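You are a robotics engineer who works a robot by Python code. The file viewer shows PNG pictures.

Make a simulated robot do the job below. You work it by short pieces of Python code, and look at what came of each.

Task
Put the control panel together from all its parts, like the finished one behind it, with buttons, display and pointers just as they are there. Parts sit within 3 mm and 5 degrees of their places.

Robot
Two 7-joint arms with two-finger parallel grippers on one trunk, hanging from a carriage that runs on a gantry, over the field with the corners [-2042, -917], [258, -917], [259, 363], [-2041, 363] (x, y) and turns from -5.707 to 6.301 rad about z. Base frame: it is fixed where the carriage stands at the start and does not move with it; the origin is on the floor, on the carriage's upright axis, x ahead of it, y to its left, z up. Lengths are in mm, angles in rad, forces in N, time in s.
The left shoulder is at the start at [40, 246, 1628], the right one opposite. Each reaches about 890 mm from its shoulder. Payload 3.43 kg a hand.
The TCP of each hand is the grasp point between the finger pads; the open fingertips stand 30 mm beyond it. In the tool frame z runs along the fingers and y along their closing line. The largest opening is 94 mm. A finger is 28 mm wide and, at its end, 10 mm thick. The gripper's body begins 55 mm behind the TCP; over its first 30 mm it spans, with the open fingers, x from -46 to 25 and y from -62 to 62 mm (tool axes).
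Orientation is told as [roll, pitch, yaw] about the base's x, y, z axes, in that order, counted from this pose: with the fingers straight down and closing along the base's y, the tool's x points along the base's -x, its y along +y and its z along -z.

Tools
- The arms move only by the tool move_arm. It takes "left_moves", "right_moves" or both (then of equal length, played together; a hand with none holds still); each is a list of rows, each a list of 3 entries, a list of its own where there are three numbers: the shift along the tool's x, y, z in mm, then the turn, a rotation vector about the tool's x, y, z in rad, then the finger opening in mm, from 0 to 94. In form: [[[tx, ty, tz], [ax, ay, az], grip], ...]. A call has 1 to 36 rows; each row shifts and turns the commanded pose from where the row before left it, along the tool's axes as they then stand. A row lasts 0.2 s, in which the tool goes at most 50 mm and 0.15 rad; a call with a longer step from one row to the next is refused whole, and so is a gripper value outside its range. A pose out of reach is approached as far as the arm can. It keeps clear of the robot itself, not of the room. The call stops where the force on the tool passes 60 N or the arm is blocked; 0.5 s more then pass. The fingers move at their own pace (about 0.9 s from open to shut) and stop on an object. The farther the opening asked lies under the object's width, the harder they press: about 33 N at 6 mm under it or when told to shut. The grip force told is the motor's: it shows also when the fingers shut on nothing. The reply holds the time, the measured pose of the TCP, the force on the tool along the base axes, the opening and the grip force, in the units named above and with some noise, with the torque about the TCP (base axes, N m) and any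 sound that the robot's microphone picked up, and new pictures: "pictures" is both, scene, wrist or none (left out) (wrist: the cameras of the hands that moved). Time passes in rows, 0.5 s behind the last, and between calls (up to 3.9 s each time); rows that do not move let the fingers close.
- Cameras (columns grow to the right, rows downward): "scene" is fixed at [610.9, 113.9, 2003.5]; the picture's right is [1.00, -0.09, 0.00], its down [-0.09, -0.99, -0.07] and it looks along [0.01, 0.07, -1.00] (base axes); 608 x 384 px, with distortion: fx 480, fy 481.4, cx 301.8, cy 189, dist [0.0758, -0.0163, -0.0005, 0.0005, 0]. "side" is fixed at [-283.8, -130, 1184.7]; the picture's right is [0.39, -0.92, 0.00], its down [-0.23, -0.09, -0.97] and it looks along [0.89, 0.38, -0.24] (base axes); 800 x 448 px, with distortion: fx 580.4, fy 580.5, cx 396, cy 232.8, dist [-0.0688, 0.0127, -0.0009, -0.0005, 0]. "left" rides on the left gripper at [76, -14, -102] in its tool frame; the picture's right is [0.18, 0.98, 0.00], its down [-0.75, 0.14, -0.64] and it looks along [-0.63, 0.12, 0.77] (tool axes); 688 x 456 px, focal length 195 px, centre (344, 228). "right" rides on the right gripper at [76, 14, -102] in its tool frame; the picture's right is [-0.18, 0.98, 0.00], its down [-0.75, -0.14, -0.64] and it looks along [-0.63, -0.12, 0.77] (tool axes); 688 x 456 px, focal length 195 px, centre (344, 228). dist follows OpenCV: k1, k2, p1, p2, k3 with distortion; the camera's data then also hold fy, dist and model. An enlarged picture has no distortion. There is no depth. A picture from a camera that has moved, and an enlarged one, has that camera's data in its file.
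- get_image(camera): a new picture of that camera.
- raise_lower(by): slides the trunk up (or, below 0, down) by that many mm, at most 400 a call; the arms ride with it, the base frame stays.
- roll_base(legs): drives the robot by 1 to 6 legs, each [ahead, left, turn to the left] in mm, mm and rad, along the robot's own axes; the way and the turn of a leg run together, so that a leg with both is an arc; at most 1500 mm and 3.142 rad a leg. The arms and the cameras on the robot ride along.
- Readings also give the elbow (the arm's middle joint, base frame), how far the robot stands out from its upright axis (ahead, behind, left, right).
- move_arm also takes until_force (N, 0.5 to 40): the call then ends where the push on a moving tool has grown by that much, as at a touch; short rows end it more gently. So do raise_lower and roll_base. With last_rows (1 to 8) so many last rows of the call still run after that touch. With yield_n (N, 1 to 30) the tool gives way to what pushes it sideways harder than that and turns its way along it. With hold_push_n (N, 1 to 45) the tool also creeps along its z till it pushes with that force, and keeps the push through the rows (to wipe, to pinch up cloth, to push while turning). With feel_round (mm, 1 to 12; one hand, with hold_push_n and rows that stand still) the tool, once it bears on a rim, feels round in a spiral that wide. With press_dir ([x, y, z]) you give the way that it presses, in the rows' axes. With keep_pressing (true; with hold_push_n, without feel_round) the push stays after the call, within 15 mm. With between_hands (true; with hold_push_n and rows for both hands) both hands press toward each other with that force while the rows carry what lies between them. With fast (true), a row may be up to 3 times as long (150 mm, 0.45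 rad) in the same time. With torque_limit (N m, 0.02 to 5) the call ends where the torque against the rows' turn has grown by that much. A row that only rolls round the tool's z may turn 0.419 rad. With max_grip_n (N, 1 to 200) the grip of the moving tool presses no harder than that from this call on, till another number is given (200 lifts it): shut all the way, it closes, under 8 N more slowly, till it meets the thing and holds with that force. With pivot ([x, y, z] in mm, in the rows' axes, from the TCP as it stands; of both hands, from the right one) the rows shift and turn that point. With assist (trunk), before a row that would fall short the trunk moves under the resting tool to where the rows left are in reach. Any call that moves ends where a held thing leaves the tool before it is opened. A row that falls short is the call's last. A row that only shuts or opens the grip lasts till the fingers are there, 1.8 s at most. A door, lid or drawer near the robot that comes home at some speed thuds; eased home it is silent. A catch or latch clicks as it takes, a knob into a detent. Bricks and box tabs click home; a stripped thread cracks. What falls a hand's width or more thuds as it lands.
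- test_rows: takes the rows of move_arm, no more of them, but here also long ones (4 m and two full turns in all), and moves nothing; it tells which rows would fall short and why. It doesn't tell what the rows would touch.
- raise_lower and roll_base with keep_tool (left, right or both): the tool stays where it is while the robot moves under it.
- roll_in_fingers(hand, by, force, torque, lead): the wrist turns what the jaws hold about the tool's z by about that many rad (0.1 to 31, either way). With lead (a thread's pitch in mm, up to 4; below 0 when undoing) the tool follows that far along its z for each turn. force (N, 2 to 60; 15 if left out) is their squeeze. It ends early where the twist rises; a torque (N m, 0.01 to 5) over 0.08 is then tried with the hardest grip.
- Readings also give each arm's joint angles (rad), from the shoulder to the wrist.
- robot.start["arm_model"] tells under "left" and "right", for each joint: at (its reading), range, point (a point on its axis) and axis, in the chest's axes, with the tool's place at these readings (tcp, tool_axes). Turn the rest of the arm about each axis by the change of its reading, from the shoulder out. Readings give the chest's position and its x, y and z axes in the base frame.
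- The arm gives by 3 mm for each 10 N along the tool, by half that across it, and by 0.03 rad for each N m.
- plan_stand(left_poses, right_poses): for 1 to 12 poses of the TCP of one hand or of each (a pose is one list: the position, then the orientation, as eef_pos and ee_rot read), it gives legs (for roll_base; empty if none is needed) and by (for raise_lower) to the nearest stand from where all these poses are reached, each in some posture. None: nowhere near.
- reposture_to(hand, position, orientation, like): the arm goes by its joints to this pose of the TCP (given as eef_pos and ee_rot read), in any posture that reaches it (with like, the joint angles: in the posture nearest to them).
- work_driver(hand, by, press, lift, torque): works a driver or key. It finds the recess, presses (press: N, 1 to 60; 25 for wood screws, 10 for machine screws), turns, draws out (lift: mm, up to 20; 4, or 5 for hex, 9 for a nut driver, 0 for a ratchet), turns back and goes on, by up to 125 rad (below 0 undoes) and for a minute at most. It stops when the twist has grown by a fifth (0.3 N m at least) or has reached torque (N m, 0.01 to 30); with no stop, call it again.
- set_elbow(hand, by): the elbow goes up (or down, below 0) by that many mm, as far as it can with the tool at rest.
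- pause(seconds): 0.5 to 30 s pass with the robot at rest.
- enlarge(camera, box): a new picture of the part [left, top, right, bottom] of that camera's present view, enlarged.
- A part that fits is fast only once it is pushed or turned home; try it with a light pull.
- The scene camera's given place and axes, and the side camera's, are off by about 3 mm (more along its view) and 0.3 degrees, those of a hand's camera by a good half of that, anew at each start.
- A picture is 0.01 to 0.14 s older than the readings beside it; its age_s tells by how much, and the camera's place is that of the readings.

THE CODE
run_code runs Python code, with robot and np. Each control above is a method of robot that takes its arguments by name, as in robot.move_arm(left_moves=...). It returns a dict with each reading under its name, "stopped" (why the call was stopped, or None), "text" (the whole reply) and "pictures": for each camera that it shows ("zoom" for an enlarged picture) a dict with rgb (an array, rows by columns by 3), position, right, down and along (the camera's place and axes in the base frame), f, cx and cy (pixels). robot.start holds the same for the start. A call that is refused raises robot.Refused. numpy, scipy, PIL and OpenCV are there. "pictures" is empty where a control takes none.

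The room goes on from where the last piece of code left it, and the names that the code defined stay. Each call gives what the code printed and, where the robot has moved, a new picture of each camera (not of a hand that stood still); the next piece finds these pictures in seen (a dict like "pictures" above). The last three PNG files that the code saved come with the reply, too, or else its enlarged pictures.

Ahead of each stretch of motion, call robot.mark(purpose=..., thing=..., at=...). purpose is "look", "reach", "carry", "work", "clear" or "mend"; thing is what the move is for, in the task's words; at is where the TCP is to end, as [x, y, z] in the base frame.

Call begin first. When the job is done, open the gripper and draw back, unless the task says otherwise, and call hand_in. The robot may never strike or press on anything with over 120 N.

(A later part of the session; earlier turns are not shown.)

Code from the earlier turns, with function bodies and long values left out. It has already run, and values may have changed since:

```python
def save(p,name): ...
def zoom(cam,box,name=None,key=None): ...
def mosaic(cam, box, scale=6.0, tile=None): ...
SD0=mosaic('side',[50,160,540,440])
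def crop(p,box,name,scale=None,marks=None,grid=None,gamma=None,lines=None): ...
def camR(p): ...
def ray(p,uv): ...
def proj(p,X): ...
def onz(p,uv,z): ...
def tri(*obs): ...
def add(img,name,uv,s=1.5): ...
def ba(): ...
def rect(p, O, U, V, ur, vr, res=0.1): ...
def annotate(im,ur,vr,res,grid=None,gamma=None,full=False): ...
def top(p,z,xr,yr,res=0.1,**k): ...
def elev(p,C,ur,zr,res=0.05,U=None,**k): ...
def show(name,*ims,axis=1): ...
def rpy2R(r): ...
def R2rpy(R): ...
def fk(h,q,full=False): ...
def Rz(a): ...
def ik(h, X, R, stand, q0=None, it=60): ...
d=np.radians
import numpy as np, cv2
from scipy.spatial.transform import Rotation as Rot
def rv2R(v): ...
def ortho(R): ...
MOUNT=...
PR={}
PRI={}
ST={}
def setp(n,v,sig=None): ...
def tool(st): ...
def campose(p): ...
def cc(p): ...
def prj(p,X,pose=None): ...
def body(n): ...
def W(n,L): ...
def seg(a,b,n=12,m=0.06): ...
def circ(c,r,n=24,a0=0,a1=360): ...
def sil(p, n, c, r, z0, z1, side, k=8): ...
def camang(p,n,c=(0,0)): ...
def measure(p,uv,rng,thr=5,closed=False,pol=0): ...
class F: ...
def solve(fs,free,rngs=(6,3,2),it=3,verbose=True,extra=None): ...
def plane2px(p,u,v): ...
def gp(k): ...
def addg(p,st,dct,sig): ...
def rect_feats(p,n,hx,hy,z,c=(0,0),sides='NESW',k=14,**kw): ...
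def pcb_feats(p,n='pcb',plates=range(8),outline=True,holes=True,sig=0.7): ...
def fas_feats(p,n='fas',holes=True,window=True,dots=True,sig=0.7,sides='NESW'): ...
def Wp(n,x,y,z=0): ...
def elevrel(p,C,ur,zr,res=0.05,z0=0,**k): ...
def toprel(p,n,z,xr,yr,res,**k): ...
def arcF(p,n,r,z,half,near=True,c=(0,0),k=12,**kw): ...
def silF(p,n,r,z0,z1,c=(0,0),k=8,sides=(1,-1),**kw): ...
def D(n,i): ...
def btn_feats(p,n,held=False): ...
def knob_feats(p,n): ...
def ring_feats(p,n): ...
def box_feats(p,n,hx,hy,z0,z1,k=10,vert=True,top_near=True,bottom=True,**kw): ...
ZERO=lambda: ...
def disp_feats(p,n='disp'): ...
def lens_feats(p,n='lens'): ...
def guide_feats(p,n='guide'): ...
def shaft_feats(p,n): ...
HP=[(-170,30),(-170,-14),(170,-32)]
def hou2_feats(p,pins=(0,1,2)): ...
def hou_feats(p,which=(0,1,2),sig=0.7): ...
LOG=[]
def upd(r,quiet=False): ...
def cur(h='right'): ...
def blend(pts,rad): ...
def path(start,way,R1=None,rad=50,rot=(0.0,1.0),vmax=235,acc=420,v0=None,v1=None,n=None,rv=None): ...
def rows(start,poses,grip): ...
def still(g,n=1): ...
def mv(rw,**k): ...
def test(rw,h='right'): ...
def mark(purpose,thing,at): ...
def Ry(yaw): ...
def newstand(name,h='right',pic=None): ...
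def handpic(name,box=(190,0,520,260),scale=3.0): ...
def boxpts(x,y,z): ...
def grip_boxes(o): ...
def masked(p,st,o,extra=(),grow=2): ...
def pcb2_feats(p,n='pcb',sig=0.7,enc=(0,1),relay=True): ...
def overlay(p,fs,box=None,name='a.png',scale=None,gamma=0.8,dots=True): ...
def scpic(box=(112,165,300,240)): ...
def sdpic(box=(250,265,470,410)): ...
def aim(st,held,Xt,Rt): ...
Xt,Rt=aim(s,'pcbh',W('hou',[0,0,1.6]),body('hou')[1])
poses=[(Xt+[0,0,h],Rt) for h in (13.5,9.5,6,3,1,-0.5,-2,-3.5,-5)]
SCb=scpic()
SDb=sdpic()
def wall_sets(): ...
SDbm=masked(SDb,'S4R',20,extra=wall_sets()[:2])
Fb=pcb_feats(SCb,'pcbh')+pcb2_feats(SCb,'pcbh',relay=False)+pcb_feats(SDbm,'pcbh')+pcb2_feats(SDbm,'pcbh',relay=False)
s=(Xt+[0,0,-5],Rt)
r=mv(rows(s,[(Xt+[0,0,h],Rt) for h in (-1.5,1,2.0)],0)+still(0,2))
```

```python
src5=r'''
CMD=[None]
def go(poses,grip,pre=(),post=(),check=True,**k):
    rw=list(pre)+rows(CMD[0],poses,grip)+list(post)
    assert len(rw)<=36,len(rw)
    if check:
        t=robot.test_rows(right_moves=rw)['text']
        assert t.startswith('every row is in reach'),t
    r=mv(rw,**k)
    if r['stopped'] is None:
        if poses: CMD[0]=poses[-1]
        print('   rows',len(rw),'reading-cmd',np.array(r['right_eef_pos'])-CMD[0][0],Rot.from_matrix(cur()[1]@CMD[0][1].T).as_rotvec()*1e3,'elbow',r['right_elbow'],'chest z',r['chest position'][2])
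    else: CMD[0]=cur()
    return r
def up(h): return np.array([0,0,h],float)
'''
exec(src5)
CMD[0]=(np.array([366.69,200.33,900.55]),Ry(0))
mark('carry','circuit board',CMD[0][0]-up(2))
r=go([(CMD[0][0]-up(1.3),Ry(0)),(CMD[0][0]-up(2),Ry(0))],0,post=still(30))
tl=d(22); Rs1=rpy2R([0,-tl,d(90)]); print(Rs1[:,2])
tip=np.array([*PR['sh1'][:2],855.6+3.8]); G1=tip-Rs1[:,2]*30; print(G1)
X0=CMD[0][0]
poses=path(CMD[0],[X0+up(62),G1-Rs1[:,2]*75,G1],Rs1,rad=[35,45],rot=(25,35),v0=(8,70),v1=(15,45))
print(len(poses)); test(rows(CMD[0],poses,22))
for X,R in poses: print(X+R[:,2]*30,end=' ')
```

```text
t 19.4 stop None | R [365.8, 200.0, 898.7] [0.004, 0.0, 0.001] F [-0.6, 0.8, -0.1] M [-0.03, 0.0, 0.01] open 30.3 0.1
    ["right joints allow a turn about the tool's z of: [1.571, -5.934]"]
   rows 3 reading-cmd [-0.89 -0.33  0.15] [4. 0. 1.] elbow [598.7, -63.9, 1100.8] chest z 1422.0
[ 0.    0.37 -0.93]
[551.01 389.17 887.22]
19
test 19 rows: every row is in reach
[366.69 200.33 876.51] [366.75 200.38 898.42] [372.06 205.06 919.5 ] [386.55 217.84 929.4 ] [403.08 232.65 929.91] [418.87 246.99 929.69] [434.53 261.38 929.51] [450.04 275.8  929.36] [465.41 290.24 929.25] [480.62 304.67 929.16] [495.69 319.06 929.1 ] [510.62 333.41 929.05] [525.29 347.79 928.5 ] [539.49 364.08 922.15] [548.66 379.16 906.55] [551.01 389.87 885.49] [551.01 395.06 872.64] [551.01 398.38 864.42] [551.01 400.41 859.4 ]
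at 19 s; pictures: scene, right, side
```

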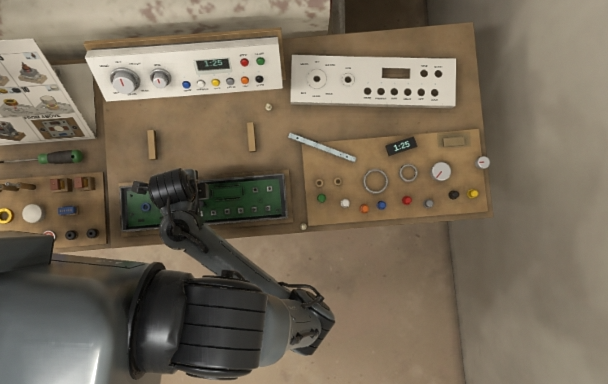

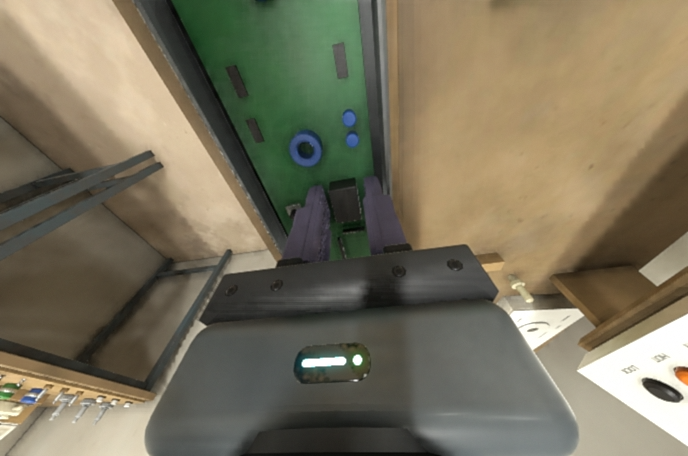

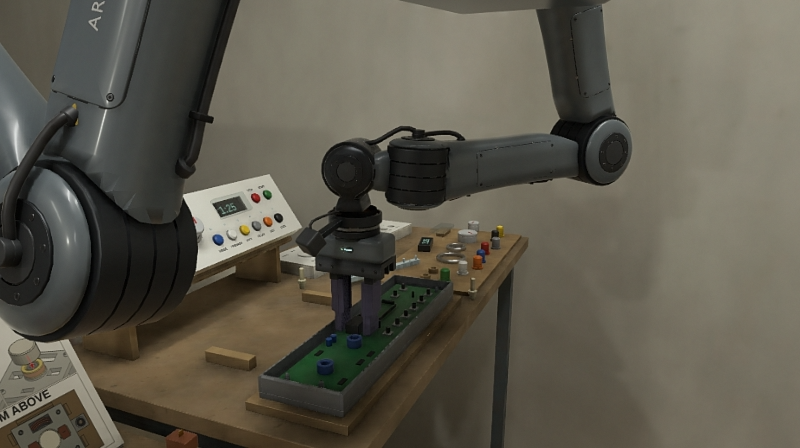

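```python
def standcmd(name,sig=(1,1,1,4,4,4)):
    ST[name]=(CMD[0][0].copy(),CMD[0][1].copy()); setp(name,np.zeros(6),sig)
    X,R=cur(); e=np.r_[X-CMD[0][0],Rot.from_matrix(R@CMD[0][1].T).as_rotvec()*1e3]
    PR[name][:]=e*0.5; PRI[name]=(e*0.6,np.array([.6,.6,.6,2,2,2]))
def hpic(name,o,box=(130,0,540,250),scale=3.3,extra=()):
    p=mosaic('right',list(box),scale=scale); standcmd(name); p['st']=name
    m,Rm=MOUNT['right']; Rc=camR(p)@Rm.T; Xc=np.array(p['position'])-Rc@m; p['camtool']=(Xc,Rc); p['read']=cur()
    return masked(p,name,o,extra)
def report(p):
    X,R=tool(p['st']); X0,R0_=ST[p['st']]
    f=lambda A:(np.round(A[0]-X,2),np.round(Rot.from_matrix(A[1]@R.T).as_rotvec()*1e3,1))
    print('true',X,'| cmd-true',*f((X0,R0_)),'| read-true',*f(p['read']),'| cam-true',*f(p['camtool']))
def rim_feats(p,sides='NESW',sig=1):
    return rect_feats(p,'hou',D('hw',4),D('hw',5),D('hw',3),k=30,thr=2,sig=sig,sides=sides)
SCc=scpic(); SDc=sdpic(); Rc_=hpic('S5R',30)
setp('pcbs',[*W('hou',[0,0,2.05]),0],[1,1,.3,5])
SDcm=masked(SDc,'S5R',30,extra=wall_sets()[:2])
Fc=pcb_feats(SCc,'pcbs',holes=False)+pcb2_feats(SCc,'pcbs',relay=False,enc=(0,))+pcb_feats(SDcm,'pcbs',holes=False)+pcb2_feats(SDcm,'pcbs',relay=False)
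sd=solve(Fc,['pcbs'],rngs=(4,3,2),it=2)
Fh=pcb_feats(Rc_,'pcbs',holes=False)+pcb2_feats(Rc_,'pcbs')+rim_feats(Rc_,'NS')
sd=solve(Fh,['S5R'],rngs=(6,4,2),it=2); report(Rc_)
overlay(Rc_,Fh,None,'a.png',scale=0.9)
```

```text
n 466 median |r| 0.45 prior 0.2
  pcbs [382.82 182.28 867.42  -0.8 ] +- [0.03 0.02 0.02 0.17]
n 139 median |r| 0.63 prior 0.6
  S5R [-0.66 -0.06  0.11  2.29  0.68  1.75] +- [0.05 0.05 0.09 1.36 1.21 0.51]
true [366.03 200.27 898.66] | cmd-true [ 0.66  0.06 -0.11] [-2.3 -0.7 -1.8] | read-true [-0.23 -0.27  0.04] [ 1.7 -0.7 -0.8] | cam-true [0.55 0.61 0.7 ] [ 5.   1.2 -3.9]
at 19 s; pictures: a.png
```

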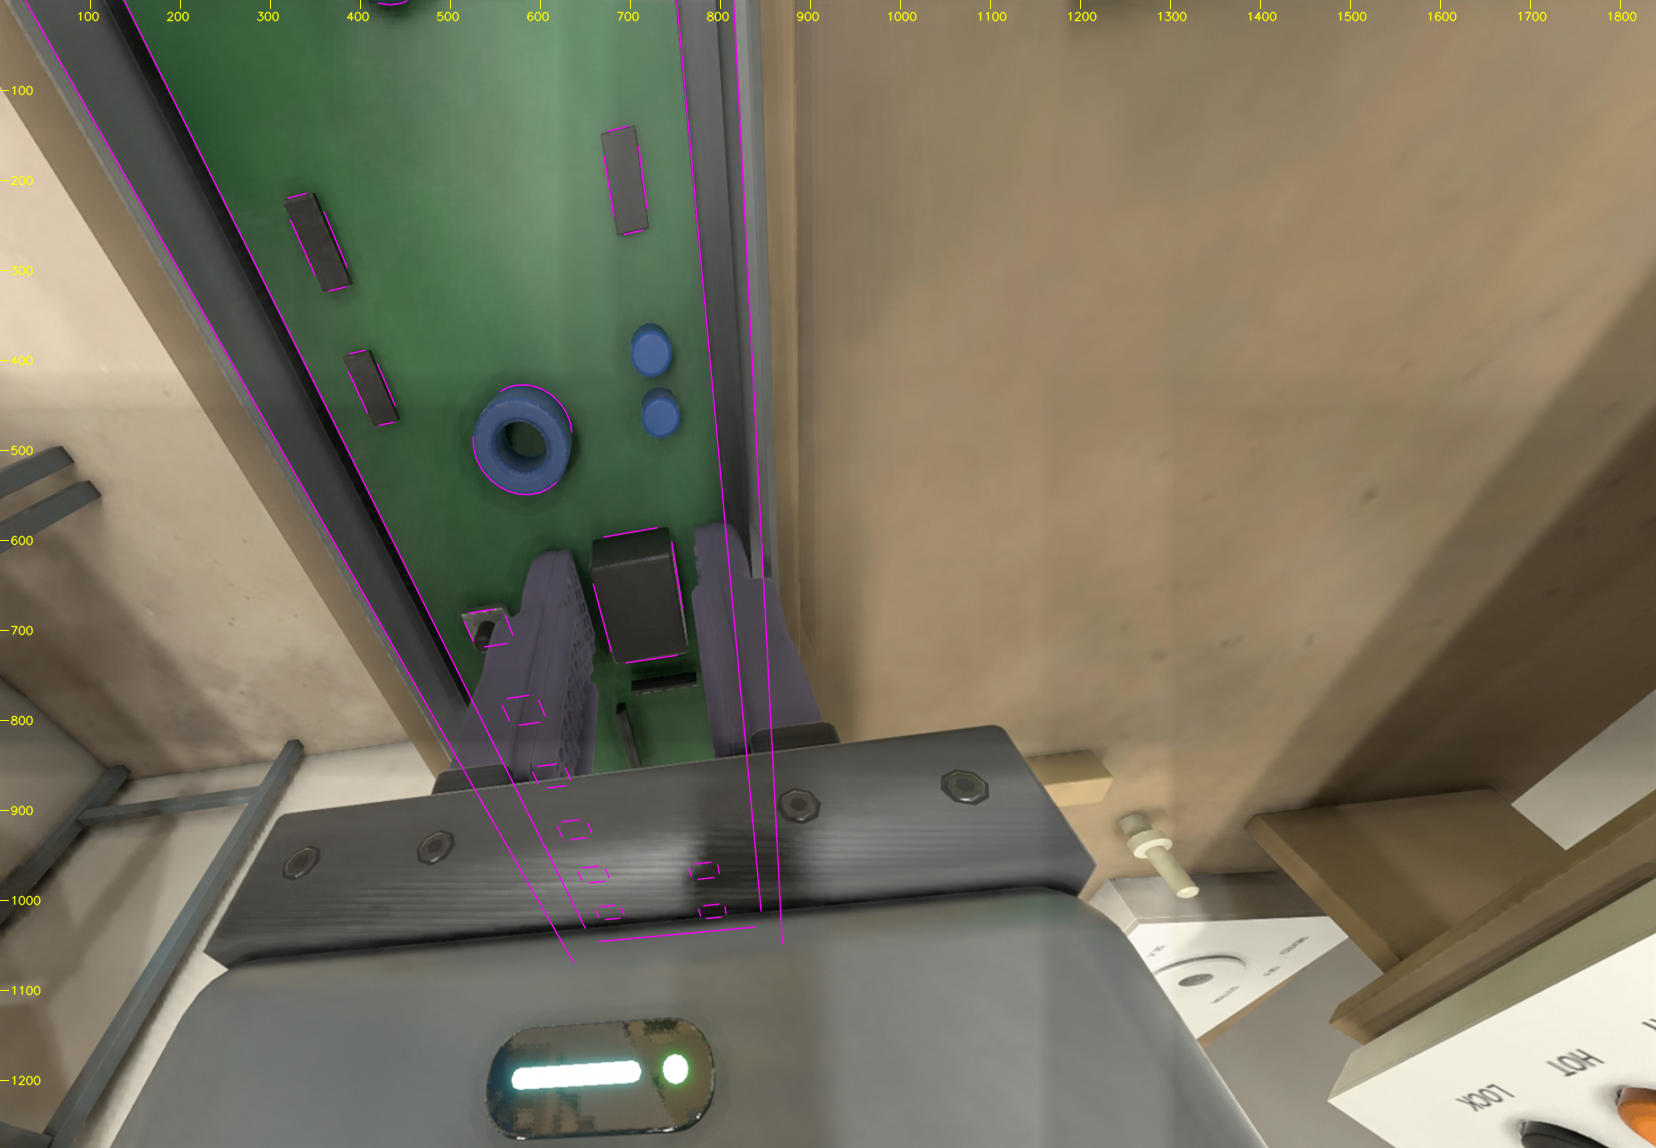

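```python
CMD[0]=(tool('S5R')[0],rv2R(np.array([2.3,0.6,1.0])*1e-3)@Ry(0))
X0=CMD[0][0]
poses=path(CMD[0],[X0+up(55),G1-Rs1[:,2]*65,G1],Rs1,rad=[30,40],rot=(25,35),v0=(8,70),v1=(12,45))
mark('reach','first knob shaft',G1)
r=go(poses,[30,30,22],post=still(22)+still(0))
```

```text
t 24.3 stop None | R [552.1, 389.8, 886.4] [0.002, -0.384, 1.568] F [0.6, -0.3, 0.5] M [-0.02, 0.02, -0.03] open 0.1 23.7
    ["right joints allow a turn about the tool's z of: [0.524, -5.411]"]
   rows 21 reading-cmd [ 1.09  0.63 -0.82] [ 0.03  1.85 -2.05] elbow [475.3, -35.2, 1082.6] chest z 1420.0
at 24 s; pictures: scene, right, side
```

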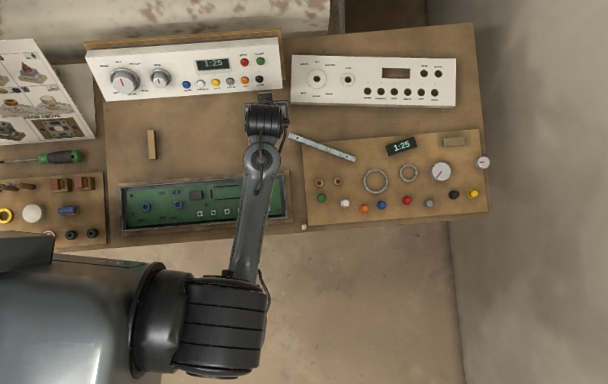

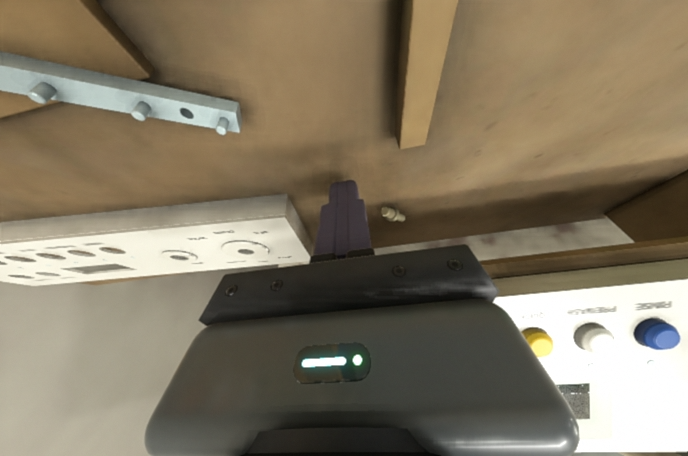

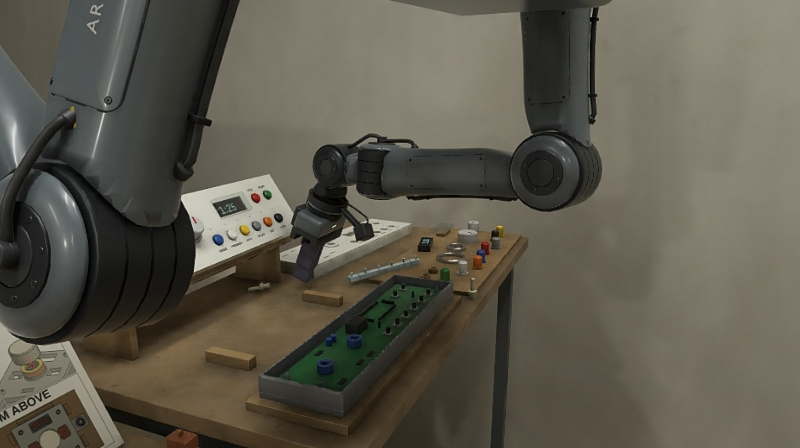

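```python
print(LOG[-1]['text'])
SDd=mosaic('side',[200,215,333,310]); Rd=hpic('S6R',0,box=(300,130,640,300),scale=5)
crop(SDd,[0,0,SDd['rgb'].shape[1],SDd['rgb'].shape[0]],'a.png',gamma=0.6,scale=1.6)
q=dict(Rd); q['rgb']=Rd['raw']; crop(q,[0,0,1700,1000],'b.png',gamma=0.6,scale=1)
```

```text
time: 24.3
left_eef_pos: [-68.5, 552.3, 1175.6]
left_ee_rot: [0.341, -0.603, 1.224]
left_ft_force: [-0.1, 0.5, 0.0]
left_mean force: [0.06, -0.13, -0.03]
left_moment: [0.0, 0.01, 0.02]
left_opening: 94.1
left_grasp_force: 0.0
left_joint angles: [0.063, 0.241, 0.183, 2.241, 0.456, -1.693, -0.611]
left_elbow: [-54.2, 162.2, 1096.7]
right_eef_pos: [552.1, 389.8, 886.4]
right_ee_rot: [0.002, -0.384, 1.568]
right_ft_force: [0.6, -0.3, 0.5]
right_mean force: [-0.24, 0.27, 0.01]
right_moment: [-0.02, 0.02, -0.03]
right_opening: 0.1
right_grasp_force: 23.7
right_joint angles: [-0.213, -0.07, 0.042, 1.815, -0.108, -1.225, -0.147]
right_elbow: [475.3, -35.2, 1082.6]
right joints allow a turn about the tool's z of: [0.524, -5.411]
trunk travel left (down, up): [-573.0, 208.0]
robot x, y, heading: [254.6, 10.4, 1.382]
stands out: [504.0, 94.0, 482.0, 307.0]
chest position: [253.5, 9.0, 1420.0]
chest axes: [[0.1888, 0.982, 0.0], [-0.982, 0.1888, 0.0], [0.0, 0.0, 1.0]]
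at 24 s; pictures: b.png
```

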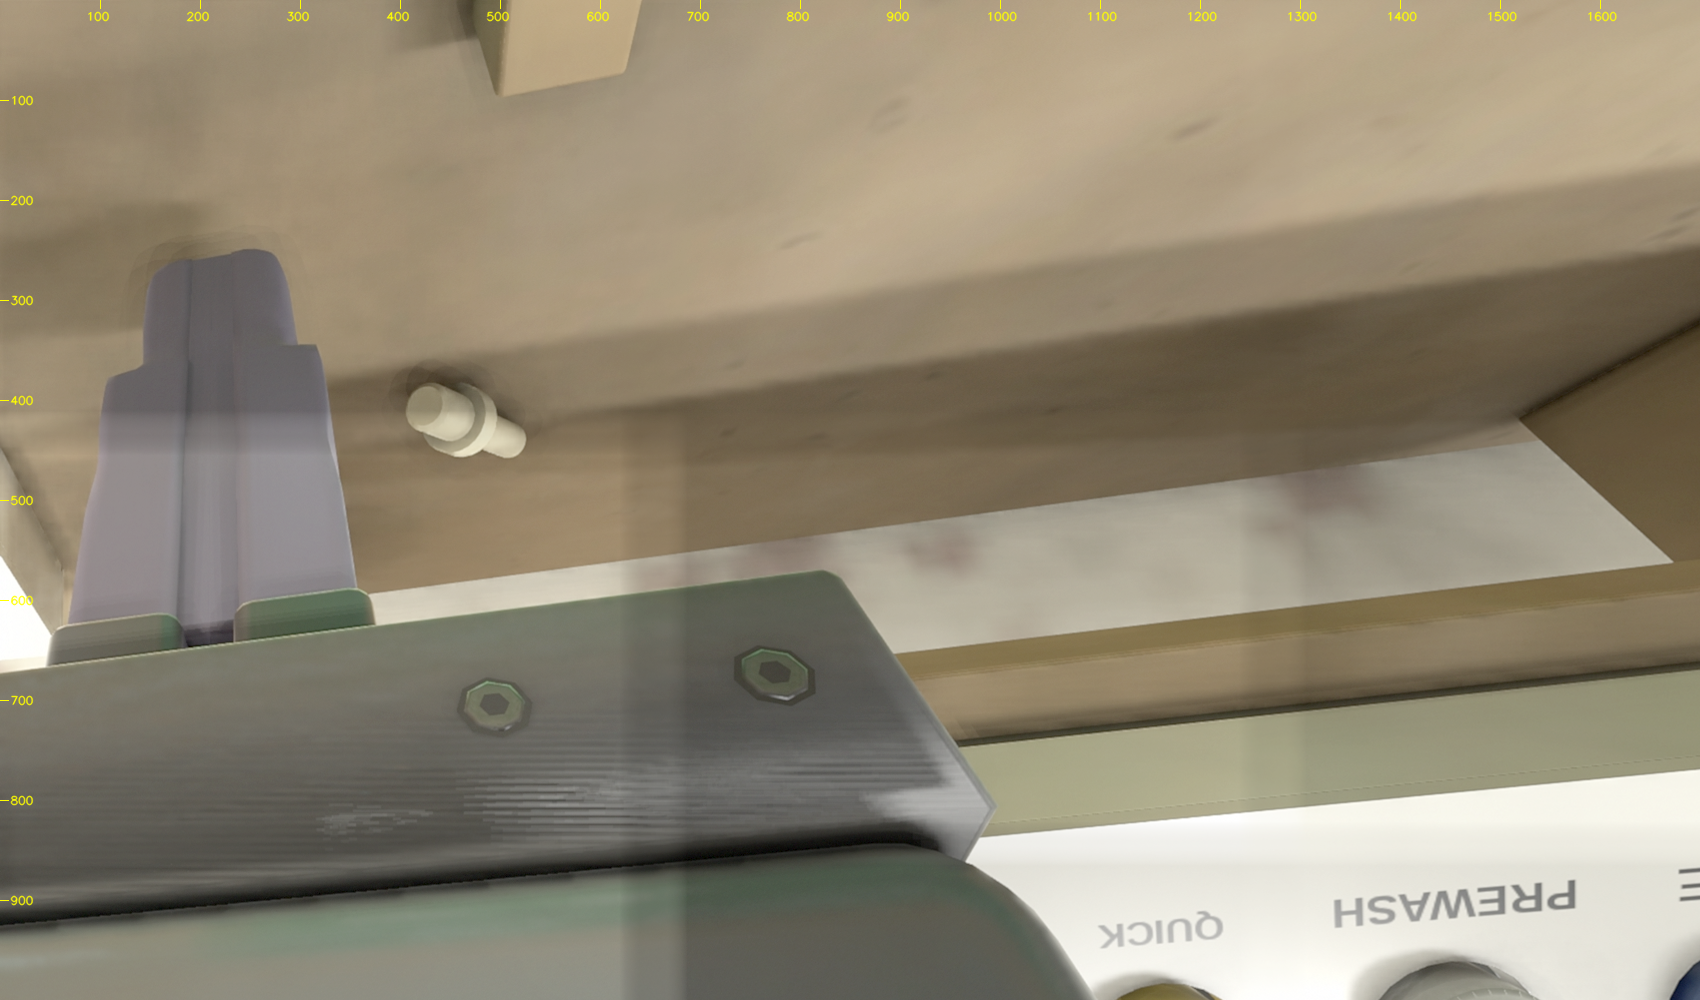

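View /workdir/runs/start0/a.png

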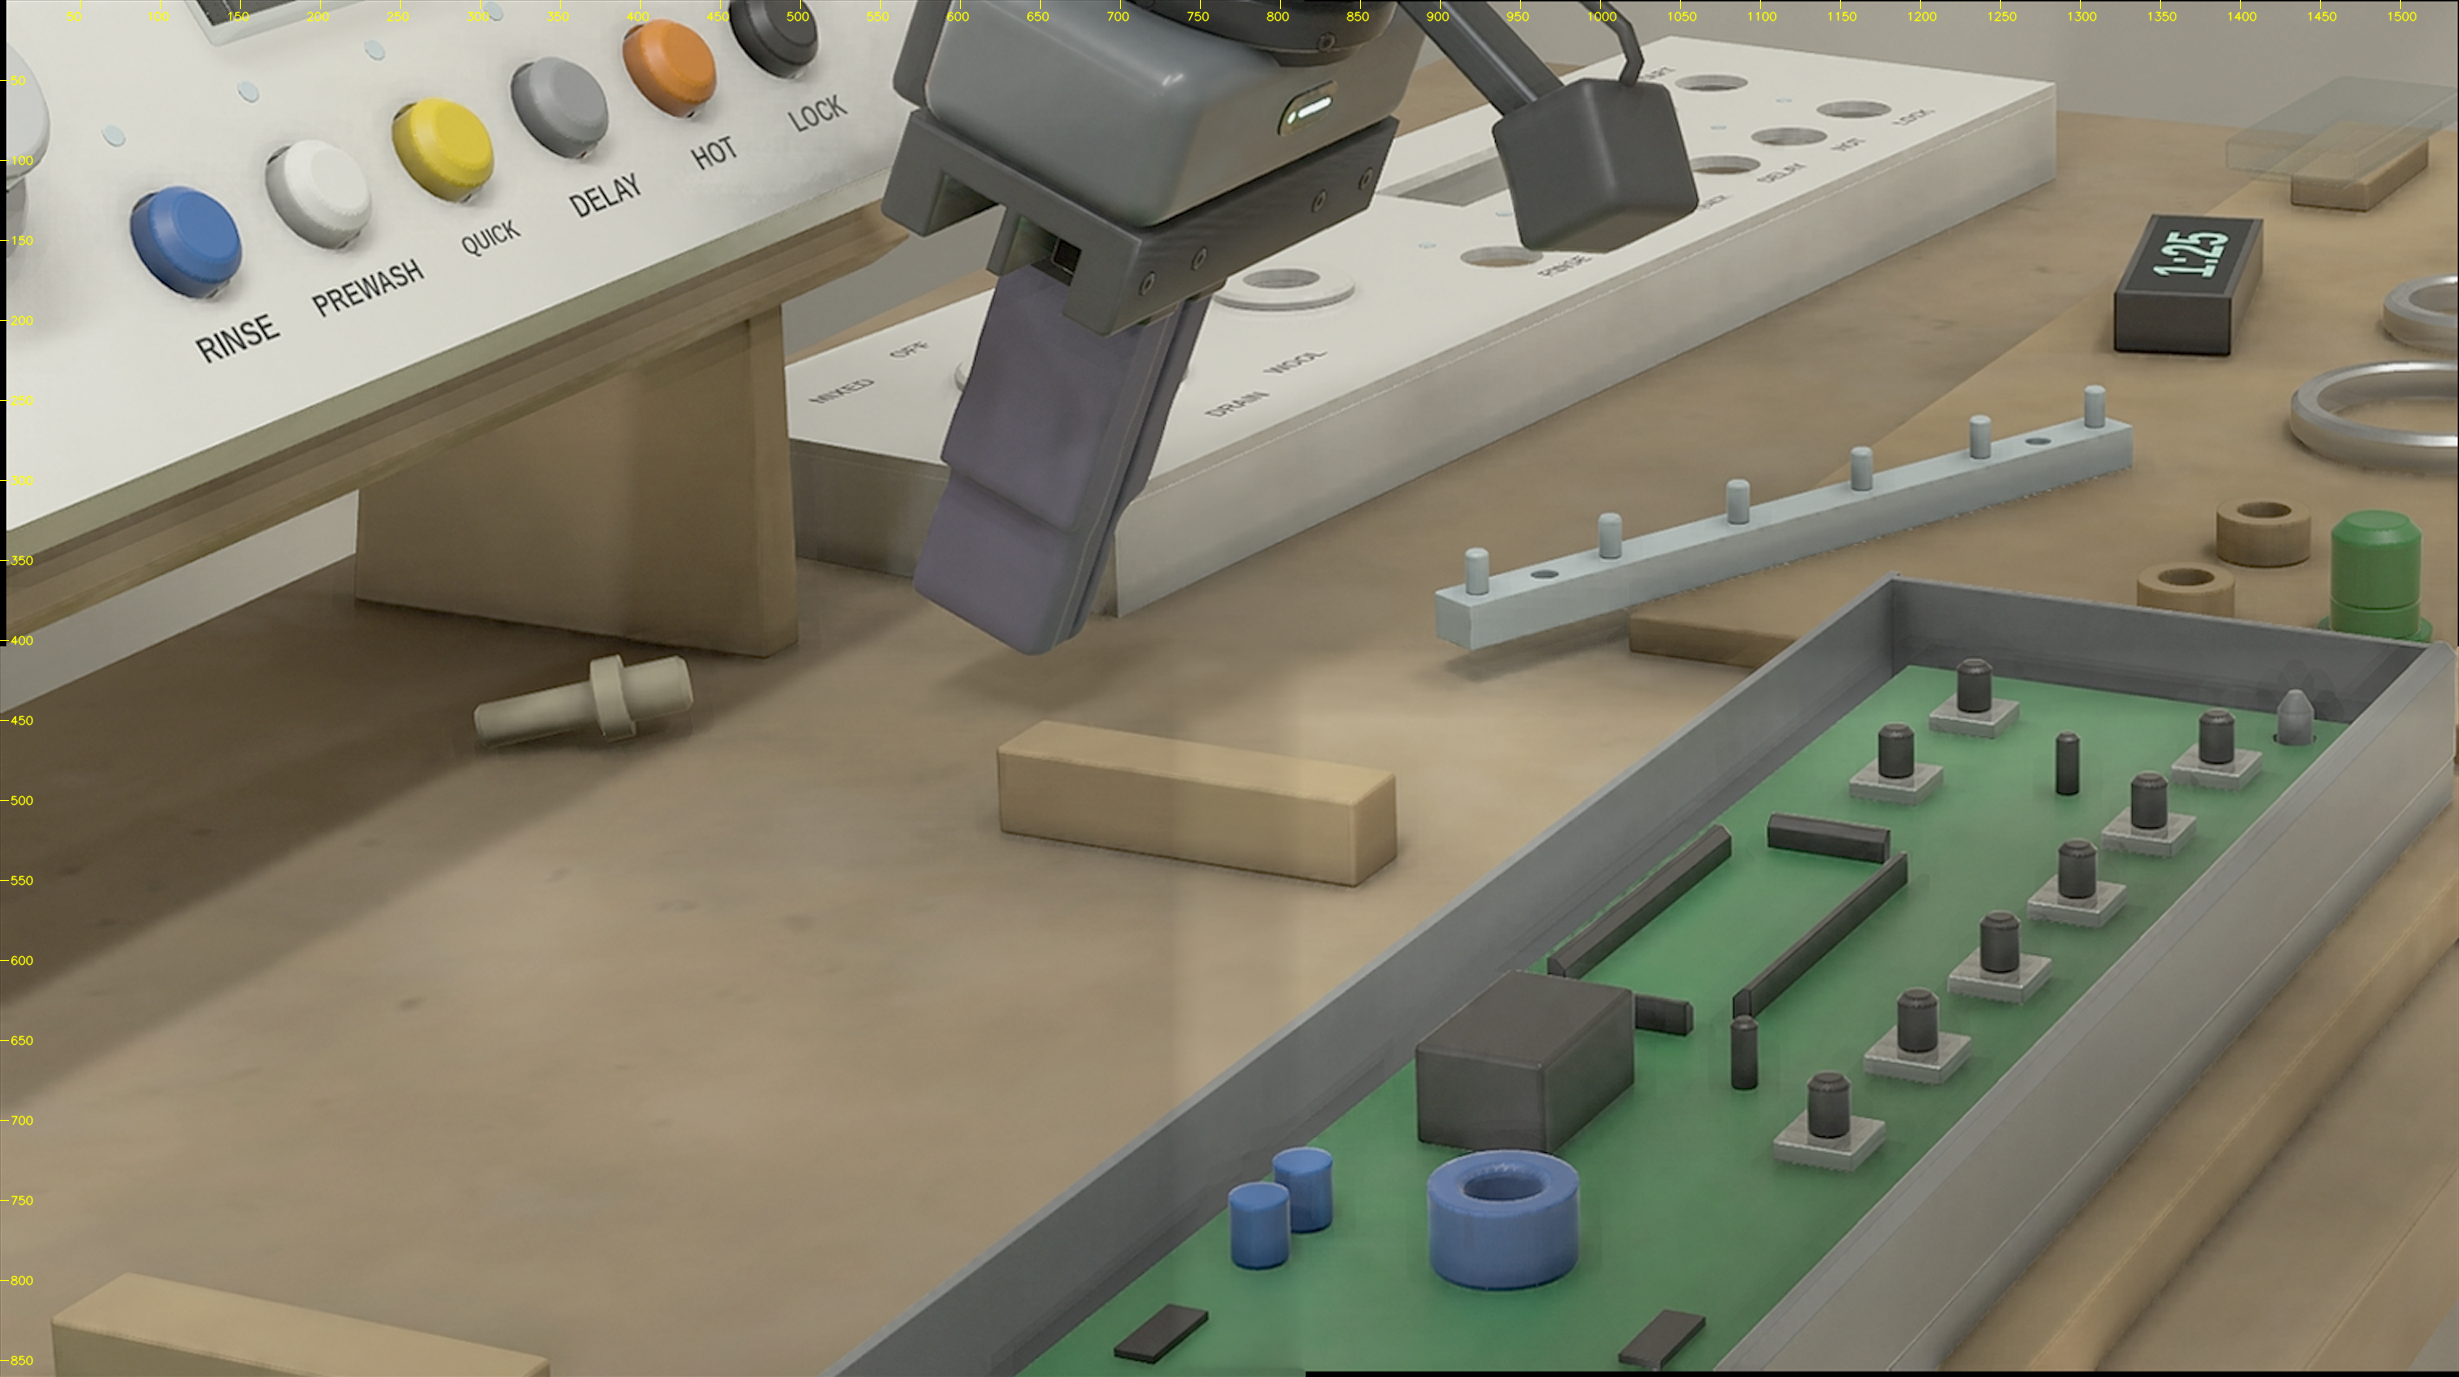

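```python
Rd2=mosaic('right',[0,40,330,290],scale=3.5); Rd2['st']='S6R'; Rd2['camtool']=Rd['camtool']; Rd2['read']=Rd['read']; Rd2=masked(Rd2,'S6R',0)
Fd=guide_feats(Rd2)+fas_feats(Rd2,dots=False,window=False)+fas_feats(Rd,'mod',holes=False,window=False,dots=False,sides='S')
sd=solve(Fd,['S6R'],rngs=(8,5,3,2),it=2); report(Rd2)
overlay(Rd2,Fd,None,'a.png',scale=0.8)
A_,e=tri((cc(SDd),(427,425)),(cc(Rd),(424,408))); B_,e2=tri((cc(SDd),(301,454)),(cc(Rd),(512,442))); print(A_,e,B_,e2,np.linalg.norm(A_-B_),(B_-A_)/np.linalg.norm(B_-A_))
# stand: board's lower corners (left end, from the first side picture) and leg
def onx(p,uv,x):
    o,dd=ray(p,uv); return o+dd*(x-o[0])/dd[0]
for nm,uv in [('leg front foot',(765,411)),('leg back foot',(223,374)),('leg front foot2',(797,400))]:
    print(nm,onz(cc(SDd),uv if nm!='leg front foot2' else (498,400),839.4) if nm!='leg front foot' else onz(cc(SDd),(478,411),839.4))
for v in [(-57,0),(-57,-25)]: print('fascia edge',W('mod',[100,v[0],v[1]]))
# long edges along x seen in both cameras
def xline(o1,o2):
    rs=[ray(*o) for o in (o1,o2)]; A=np.array([[rs[0][1][1],-rs[1][1][1]],[rs[0][1][2],-rs[1][1][2]]]); t=np.linalg.solve(A,(rs[1][0]-rs[0][0])[1:]); return (rs[0][0]+t[0]*rs[0][1])[1:]
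crop(SD0,[250,700,750,1050],'b.png',gamma=0.6)
```

```text
n 188 median |r| 0.24 prior 1.6
  S6R [ 0.18  0.68 -0.73  0.26 -0.26 -1.55] +- [0.04 0.04 0.03 0.56 0.11 0.26]
true [551.19 389.86 886.48] | cmd-true [-0.18 -0.68  0.73] [-0.3  0.3  1.6] | read-true [ 0.91 -0.06 -0.08] [-0.2  2.1 -0.5] | cam-true [ 1.72 -0.95  0.75] [-0.7  1.6 -1.2]
[518.19 447.24 849.42] [0.004314474433778077, 0.004314474433644386] [497.08 476.55 843.73] [0.2151987416097212, 0.2151987416095531] 36.562770008607814 [-0.58  0.8  -0.16]
leg front foot [558.68 457.4  839.4 ]
leg back foot [558.34 551.61 839.4 ]
leg front foot2 [569.7  457.54 839.4 ]
fascia edge [493.29 419.58 940.82]
fascia edge [493.28 440.05 926.46]
at 24 s; pictures: a.png, b.png
```

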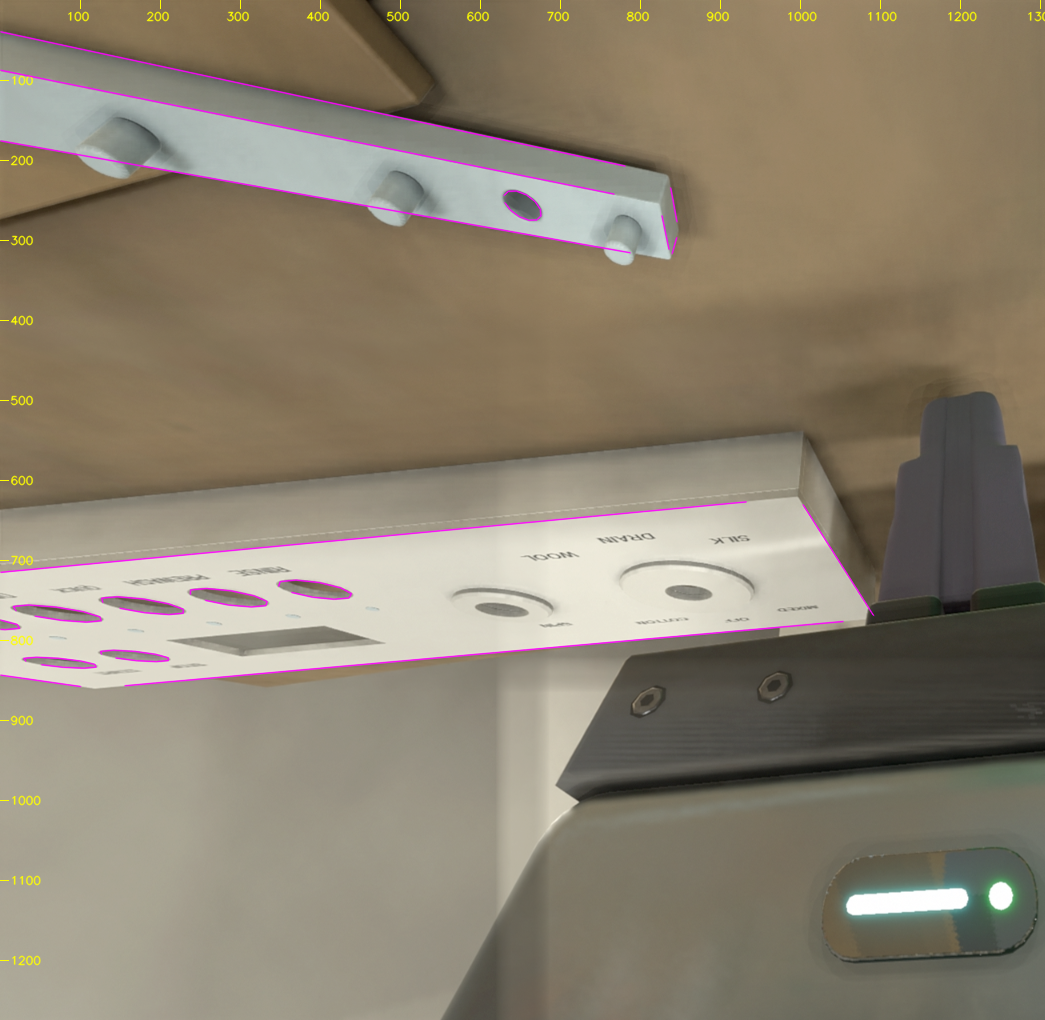

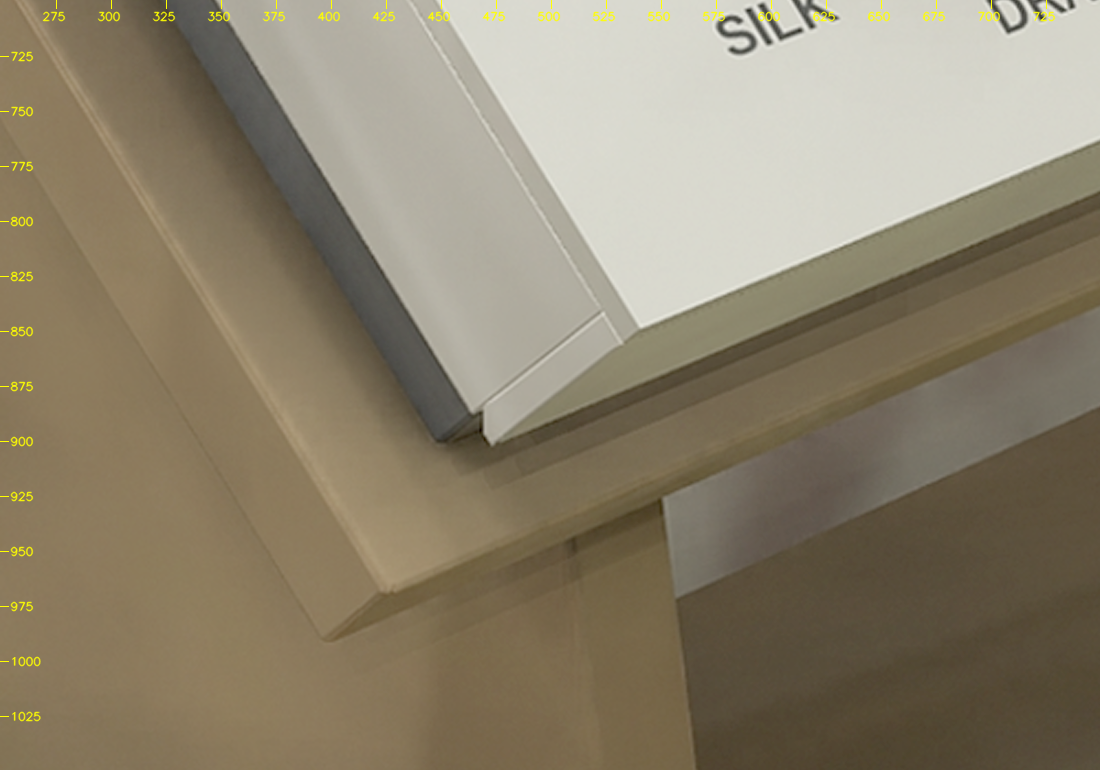

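```python
for X,R in poses[-8:]: print(X+R[:,2]*30,np.degrees(Rot.from_matrix(R@Rs1.T).as_rotvec()))
# board's lower edges
for a,b in [((425,968),(1300,652)),((399,991),(1300,603))]:
    print(onx(cc(SD0),a,186.0), onx(cc(SD0),a,184.0))
e1=xline((cc(SD0),(425,968)),(cc(Rd),(1300,630))); e2=xline((cc(SD0),(399,991)),(cc(Rd),(1300,605))); e3=xline((cc(SD0),(475,901)),(cc(Rd),(1300,710)))
print(e1,e2,e3)
for nm,uv in [('blockL',(390+0,0))]: pass
print('blocks',[onz(cc(SDd),uv,855.4) for uv in [(623,467),(652,451),(846,502),(871,484),(15,823),(80,796)]])
SDe=mosaic('side',[260,150,393,280]); 
X,R=tool('S6R'); 
a=annotate(rect(cc(SDe),X-np.array([20,0,0]),-R[:,0],-R[:,2],(-120,80),(-40,240),0.25),(-120,80),(-40,240),0.25,grid=10,gamma=0.6,full=True)
show('a.png',a[:,:])
```

```text
[504.79 331.06 920.47] [ -4.12   4.17 -21.27]
[518.68 344.76 920.27] [ -2.67   2.7  -13.8 ]
[533.16 359.71 918.33] [-1.23  1.24 -6.35]
[545.55 375.79 907.84] [-0.27  0.27 -1.37]
[550.78 388.39 888.66] [ 0. -0.  0.]
[551.01 395.02 872.74] [ 0. -0.  0.]
[551.01 398.44 864.27] [ 0. -0.  0.]
[551.01 400.41 859.4 ] [ 0. -0.  0.]
[186.   443.54 915.6 ] [184.   441.11 916.76]
[186.   451.7  909.33] [184.   449.24 910.51]
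[449.97 912.55] [456.95 906.81] [441.18 926.04]
blocks [array([495.07, 366.52, 855.4 ]), array([509.39, 365.9 , 855.4 ]), array([494.18, 296.49, 855.4 ]), array([509.06, 296.73, 855.4 ]), array([253.8 , 369.84, 855.4 ]), array([269.83, 365.81, 855.4 ])]
at 24 s; pictures: a.png
```

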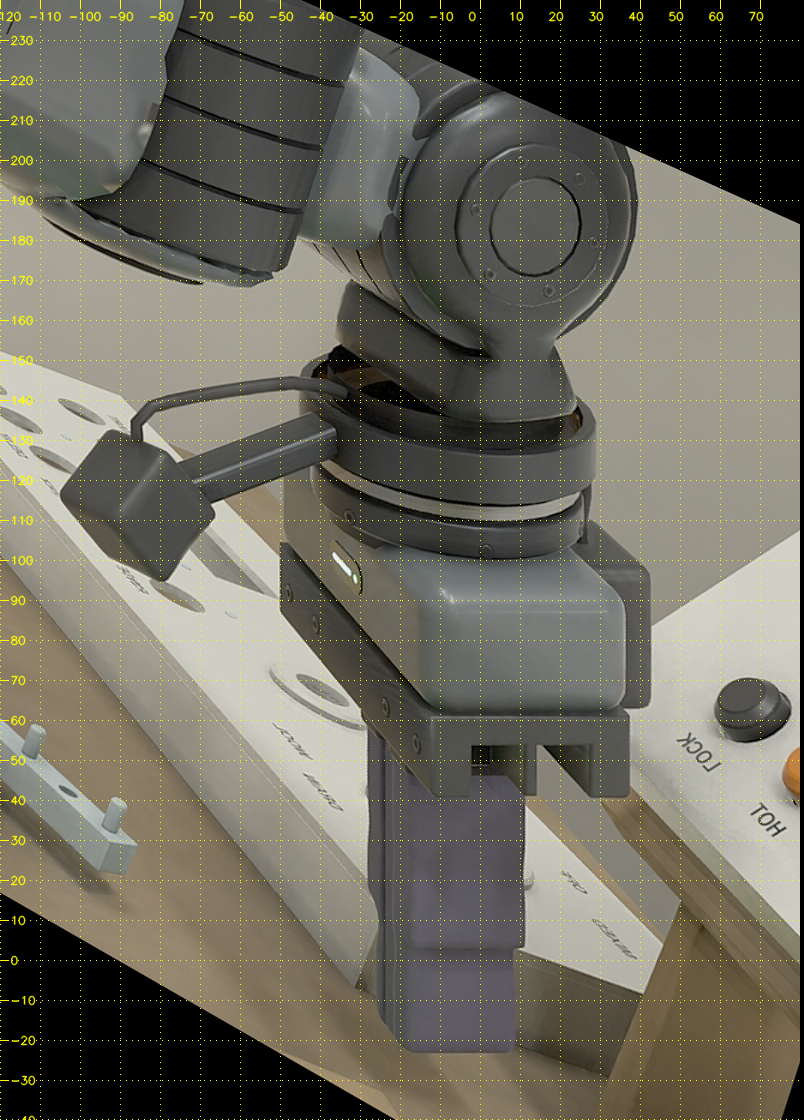

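```python
from matplotlib.path import Path as MPath
```

```text
Traceback (most recent call last):
  File "code44", line 2, in <module>
    from matplotlib.path import Path as MPath
ModuleNotFoundError: No module named 'matplotlib'
at 24 s; pictures: none, as the robot has not moved
```

```python
def surf(x,y,z,step=5):
    g=[np.linspace(a,b,max(2,int(abs(b-a)/step)+1)) for a,b in (x,y,z)]
    Pn=np.stack(np.meshgrid(*g,indexing='ij'),-1); m=np.zeros(Pn.shape[:3],bool); m[[0,-1]]=True; m[:,[0,-1]]=True; m[:,:,[0,-1]]=True
    return Pn[m]
def hand_parts(o):
    m,Rm=MOUNT['right']; camc=m+[3.6,-0.6,-2.6]
    parts={'fingers':np.vstack([surf((-14,14),(s_*o/2,s_*(o/2+11)),(4,30.5),3) for s_ in (1,-1)]+[surf((-15,15),(s_*o/2,s_*(o/2+15)),(-55,4)) for s_ in (1,-1)]),
     'body':surf((-25,25),(-48,48),(-105,-55)),'box':surf((-46,-25),(-24,24),(-112,-68)),
     'cam':surf((-15,15),(-15,15),(-28,2))@Rm.T+camc,
     'wrist':np.array([[r*np.cos(a),r*np.sin(a),z] for a in np.linspace(0,6.28,30) for z,r in [(-105,36),(-125,38),(-145,38),(-165,48),(-190,52),(-215,48)]])}
    return parts
def dbox(Pn,c,h,yaw=0):
    q=np.abs((Pn-np.array(c))@Rz(yaw))-np.array(h); return np.linalg.norm(np.maximum(q,0),axis=1)+np.minimum(q.max(1),0)
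MP=np.array([(419.3,940.8),(440,925.5),(443,914),(452,906),(540,1030),(512,1016),(485,1034.5),(455,991),(430,1012),(414,990),(432,972),(427,962),(430,955)])
def dpoly(Pn):
    q=Pn[:,1:]; dmin=np.full(len(q),1e9); inside=np.zeros(len(q),bool); poly=MP[[0,1,2,3,4,5,6]]
    for a,b in zip(poly,np.roll(poly,-1,0)):
        t_=(((q-a)@(b-a))/((b-a)@(b-a))).clip(0,1); dmin=np.minimum(dmin,np.linalg.norm(q-a-t_[:,None]*(b-a),axis=1))
        inside^=((a[1]>q[:,1])!=(b[1]>q[:,1]))&(q[:,0]<(b[0]-a[0])*(q[:,1]-a[1])/(b[1]-a[1]+1e-9)+a[0])
    dx=np.maximum(np.abs(Pn[:,0]-393.3)-210,0); d2=np.where(inside,-dmin,dmin)
    return np.where(dx>0,np.hypot(dx,np.maximum(d2,0)),d2)
def modfront(Pn):
    X,R=body('mod'); L=(Pn-X)@R
    return np.min([dbox(L,(68,-26,4),(89,9,4)),dbox(L,(139,20,4),(26,9,4)),dbox(L,(55,19,3.5),(38,17,3.5)),dbox(L,(-135,0,13),(30,30,13)),dbox(L,(-60,0,13),(22,22,13))],0)
OBST={'table':lambda Pn:Pn[:,2]-839.4,'panel':dpoly,'knobs':modfront,'leg':lambda Pn:dbox(Pn,(564.3,505,880),(6,48,41)),
 'blockR':lambda Pn:dbox(Pn,(502,331.5,847.4),(7.5,35.5,8)),'blockL':lambda Pn:dbox(Pn,(262,331.5,847.4),(8,35.5,8)),
 'guide':lambda Pn:dbox(Pn,(672.4,292.6,856),(86,5.5,8.6),-0.443),'fascia':lambda Pn:dbox(Pn,(807,442.3,853),(197.2,57,14),-0.1113),
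 'housing':lambda Pn:dbox(Pn,(383.2,182.2,860),(193,53,19.5)),'tray':lambda Pn:dbox(Pn,(838,207,855),(215,100,17))}
def clear(X,R,o,skip=(),top=4):
    out=[]
    for pn,Pn in hand_parts(o).items():
        Wd=Pn@R.T+X
        for on,f in OBST.items():
            if (pn,on) in skip or on in skip: continue
            out.append((round(float(f(Wd).min()),1),pn,on))
    return sorted(out)[:top]
def slant(az,t,camup=True):
    h=np.array([np.cos(az),np.sin(az),0]); z=h*np.sin(t)-up(np.cos(t)); n=h*np.cos(t)+up(np.sin(t)); x=n if camup else -n
    return np.array([x,np.cross(z,x),z]).T
uS=(B_-A_)/np.linalg.norm(B_-A_); azS=np.arctan2(uS[1],uS[0]); print(np.degrees(azS))
hS=np.array([np.cos(azS),np.sin(azS),0])
for az in (125.8,115,105):
  for t_ in (55,60,65,68):
    R=slant(d(az),d(t_)); h=np.array([np.cos(d(az)),np.sin(d(az)),0])
    # lower corner 2 mm over the table, tip edge crosses the axis 7.5 mm along the stub
    c=A_+uS*7.5; L=c-h*(c[2]-841.4)/np.tan(d(t_)); L[2]=841.4; tipc=L+R[:,0]*14; X=tipc-R[:,2]*30
    print(az,t_,X,clear(X,R,26,skip=[('fingers','table')]))
```

```text
125.76485791073398
125.8 55 [526.34 435.94 870.08] [(1.3, 'body', 'panel'), (10.2, 'fingers', 'leg'), (13.2, 'fingers', 'panel'), (15.2, 'body', 'fascia')]
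125.8 60 [527.27 434.65 868.52] [(7.6, 'body', 'panel'), (8.4, 'body', 'fascia'), (10.3, 'fingers', 'leg'), (17.0, 'fingers', 'panel')]
125.8 65 [528.17 433.41 866.77] [(2.5, 'body', 'fascia'), (7.2, 'box', 'guide'), (10.2, 'fingers', 'leg'), (13.3, 'body', 'panel')]
125.8 68 [528.68 432.7  865.62] [(-0.6, 'body', 'fascia'), (0.3, 'box', 'guide'), (9.0, 'box', 'table'), (10.2, 'fingers', 'leg')]
115 55 [522.88 433.91 870.08] [(10.5, 'body', 'panel'), (13.9, 'fingers', 'leg'), (17.8, 'fingers', 'panel'), (20.6, 'body', 'fascia')]
115 60 [523.55 432.46 868.52] [(13.9, 'fingers', 'leg'), (17.0, 'body', 'fascia'), (17.4, 'box', 'guide'), (17.6, 'body', 'panel')]
115 65 [524.2  431.08 866.77] [(6.1, 'box', 'guide'), (12.0, 'body', 'blockR'), (13.9, 'fingers', 'leg'), (14.4, 'box', 'table')]
115 68 [524.57 430.29 865.62] [(0.3, 'box', 'guide'), (7.6, 'body', 'blockR'), (9.0, 'box', 'table'), (13.9, 'fingers', 'leg')]
105 55 [519.38 432.63 870.08] [(16.0, 'fingers', 'leg'), (17.4, 'body', 'panel'), (17.9, 'box', 'blockR'), (21.4, 'fingers', 'panel')]
105 60 [519.79 431.1  868.52] [(11.0, 'box', 'blockR'), (16.4, 'fingers', 'leg'), (19.0, 'body', 'blockR'), (23.3, 'box', 'table')]
105 65 [520.19 429.62 866.77] [(8.5, 'box', 'blockR'), (12.0, 'body', 'blockR'), (14.4, 'box', 'table'), (17.2, 'fingers', 'leg')]
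105 68 [520.42 428.78 865.62] [(7.6, 'body', 'blockR'), (8.0, 'box', 'blockR'), (9.0, 'box', 'table'), (9.9, 'wrist', 'housing')]
at 24 s; pictures: none, as the robot has not moved
```

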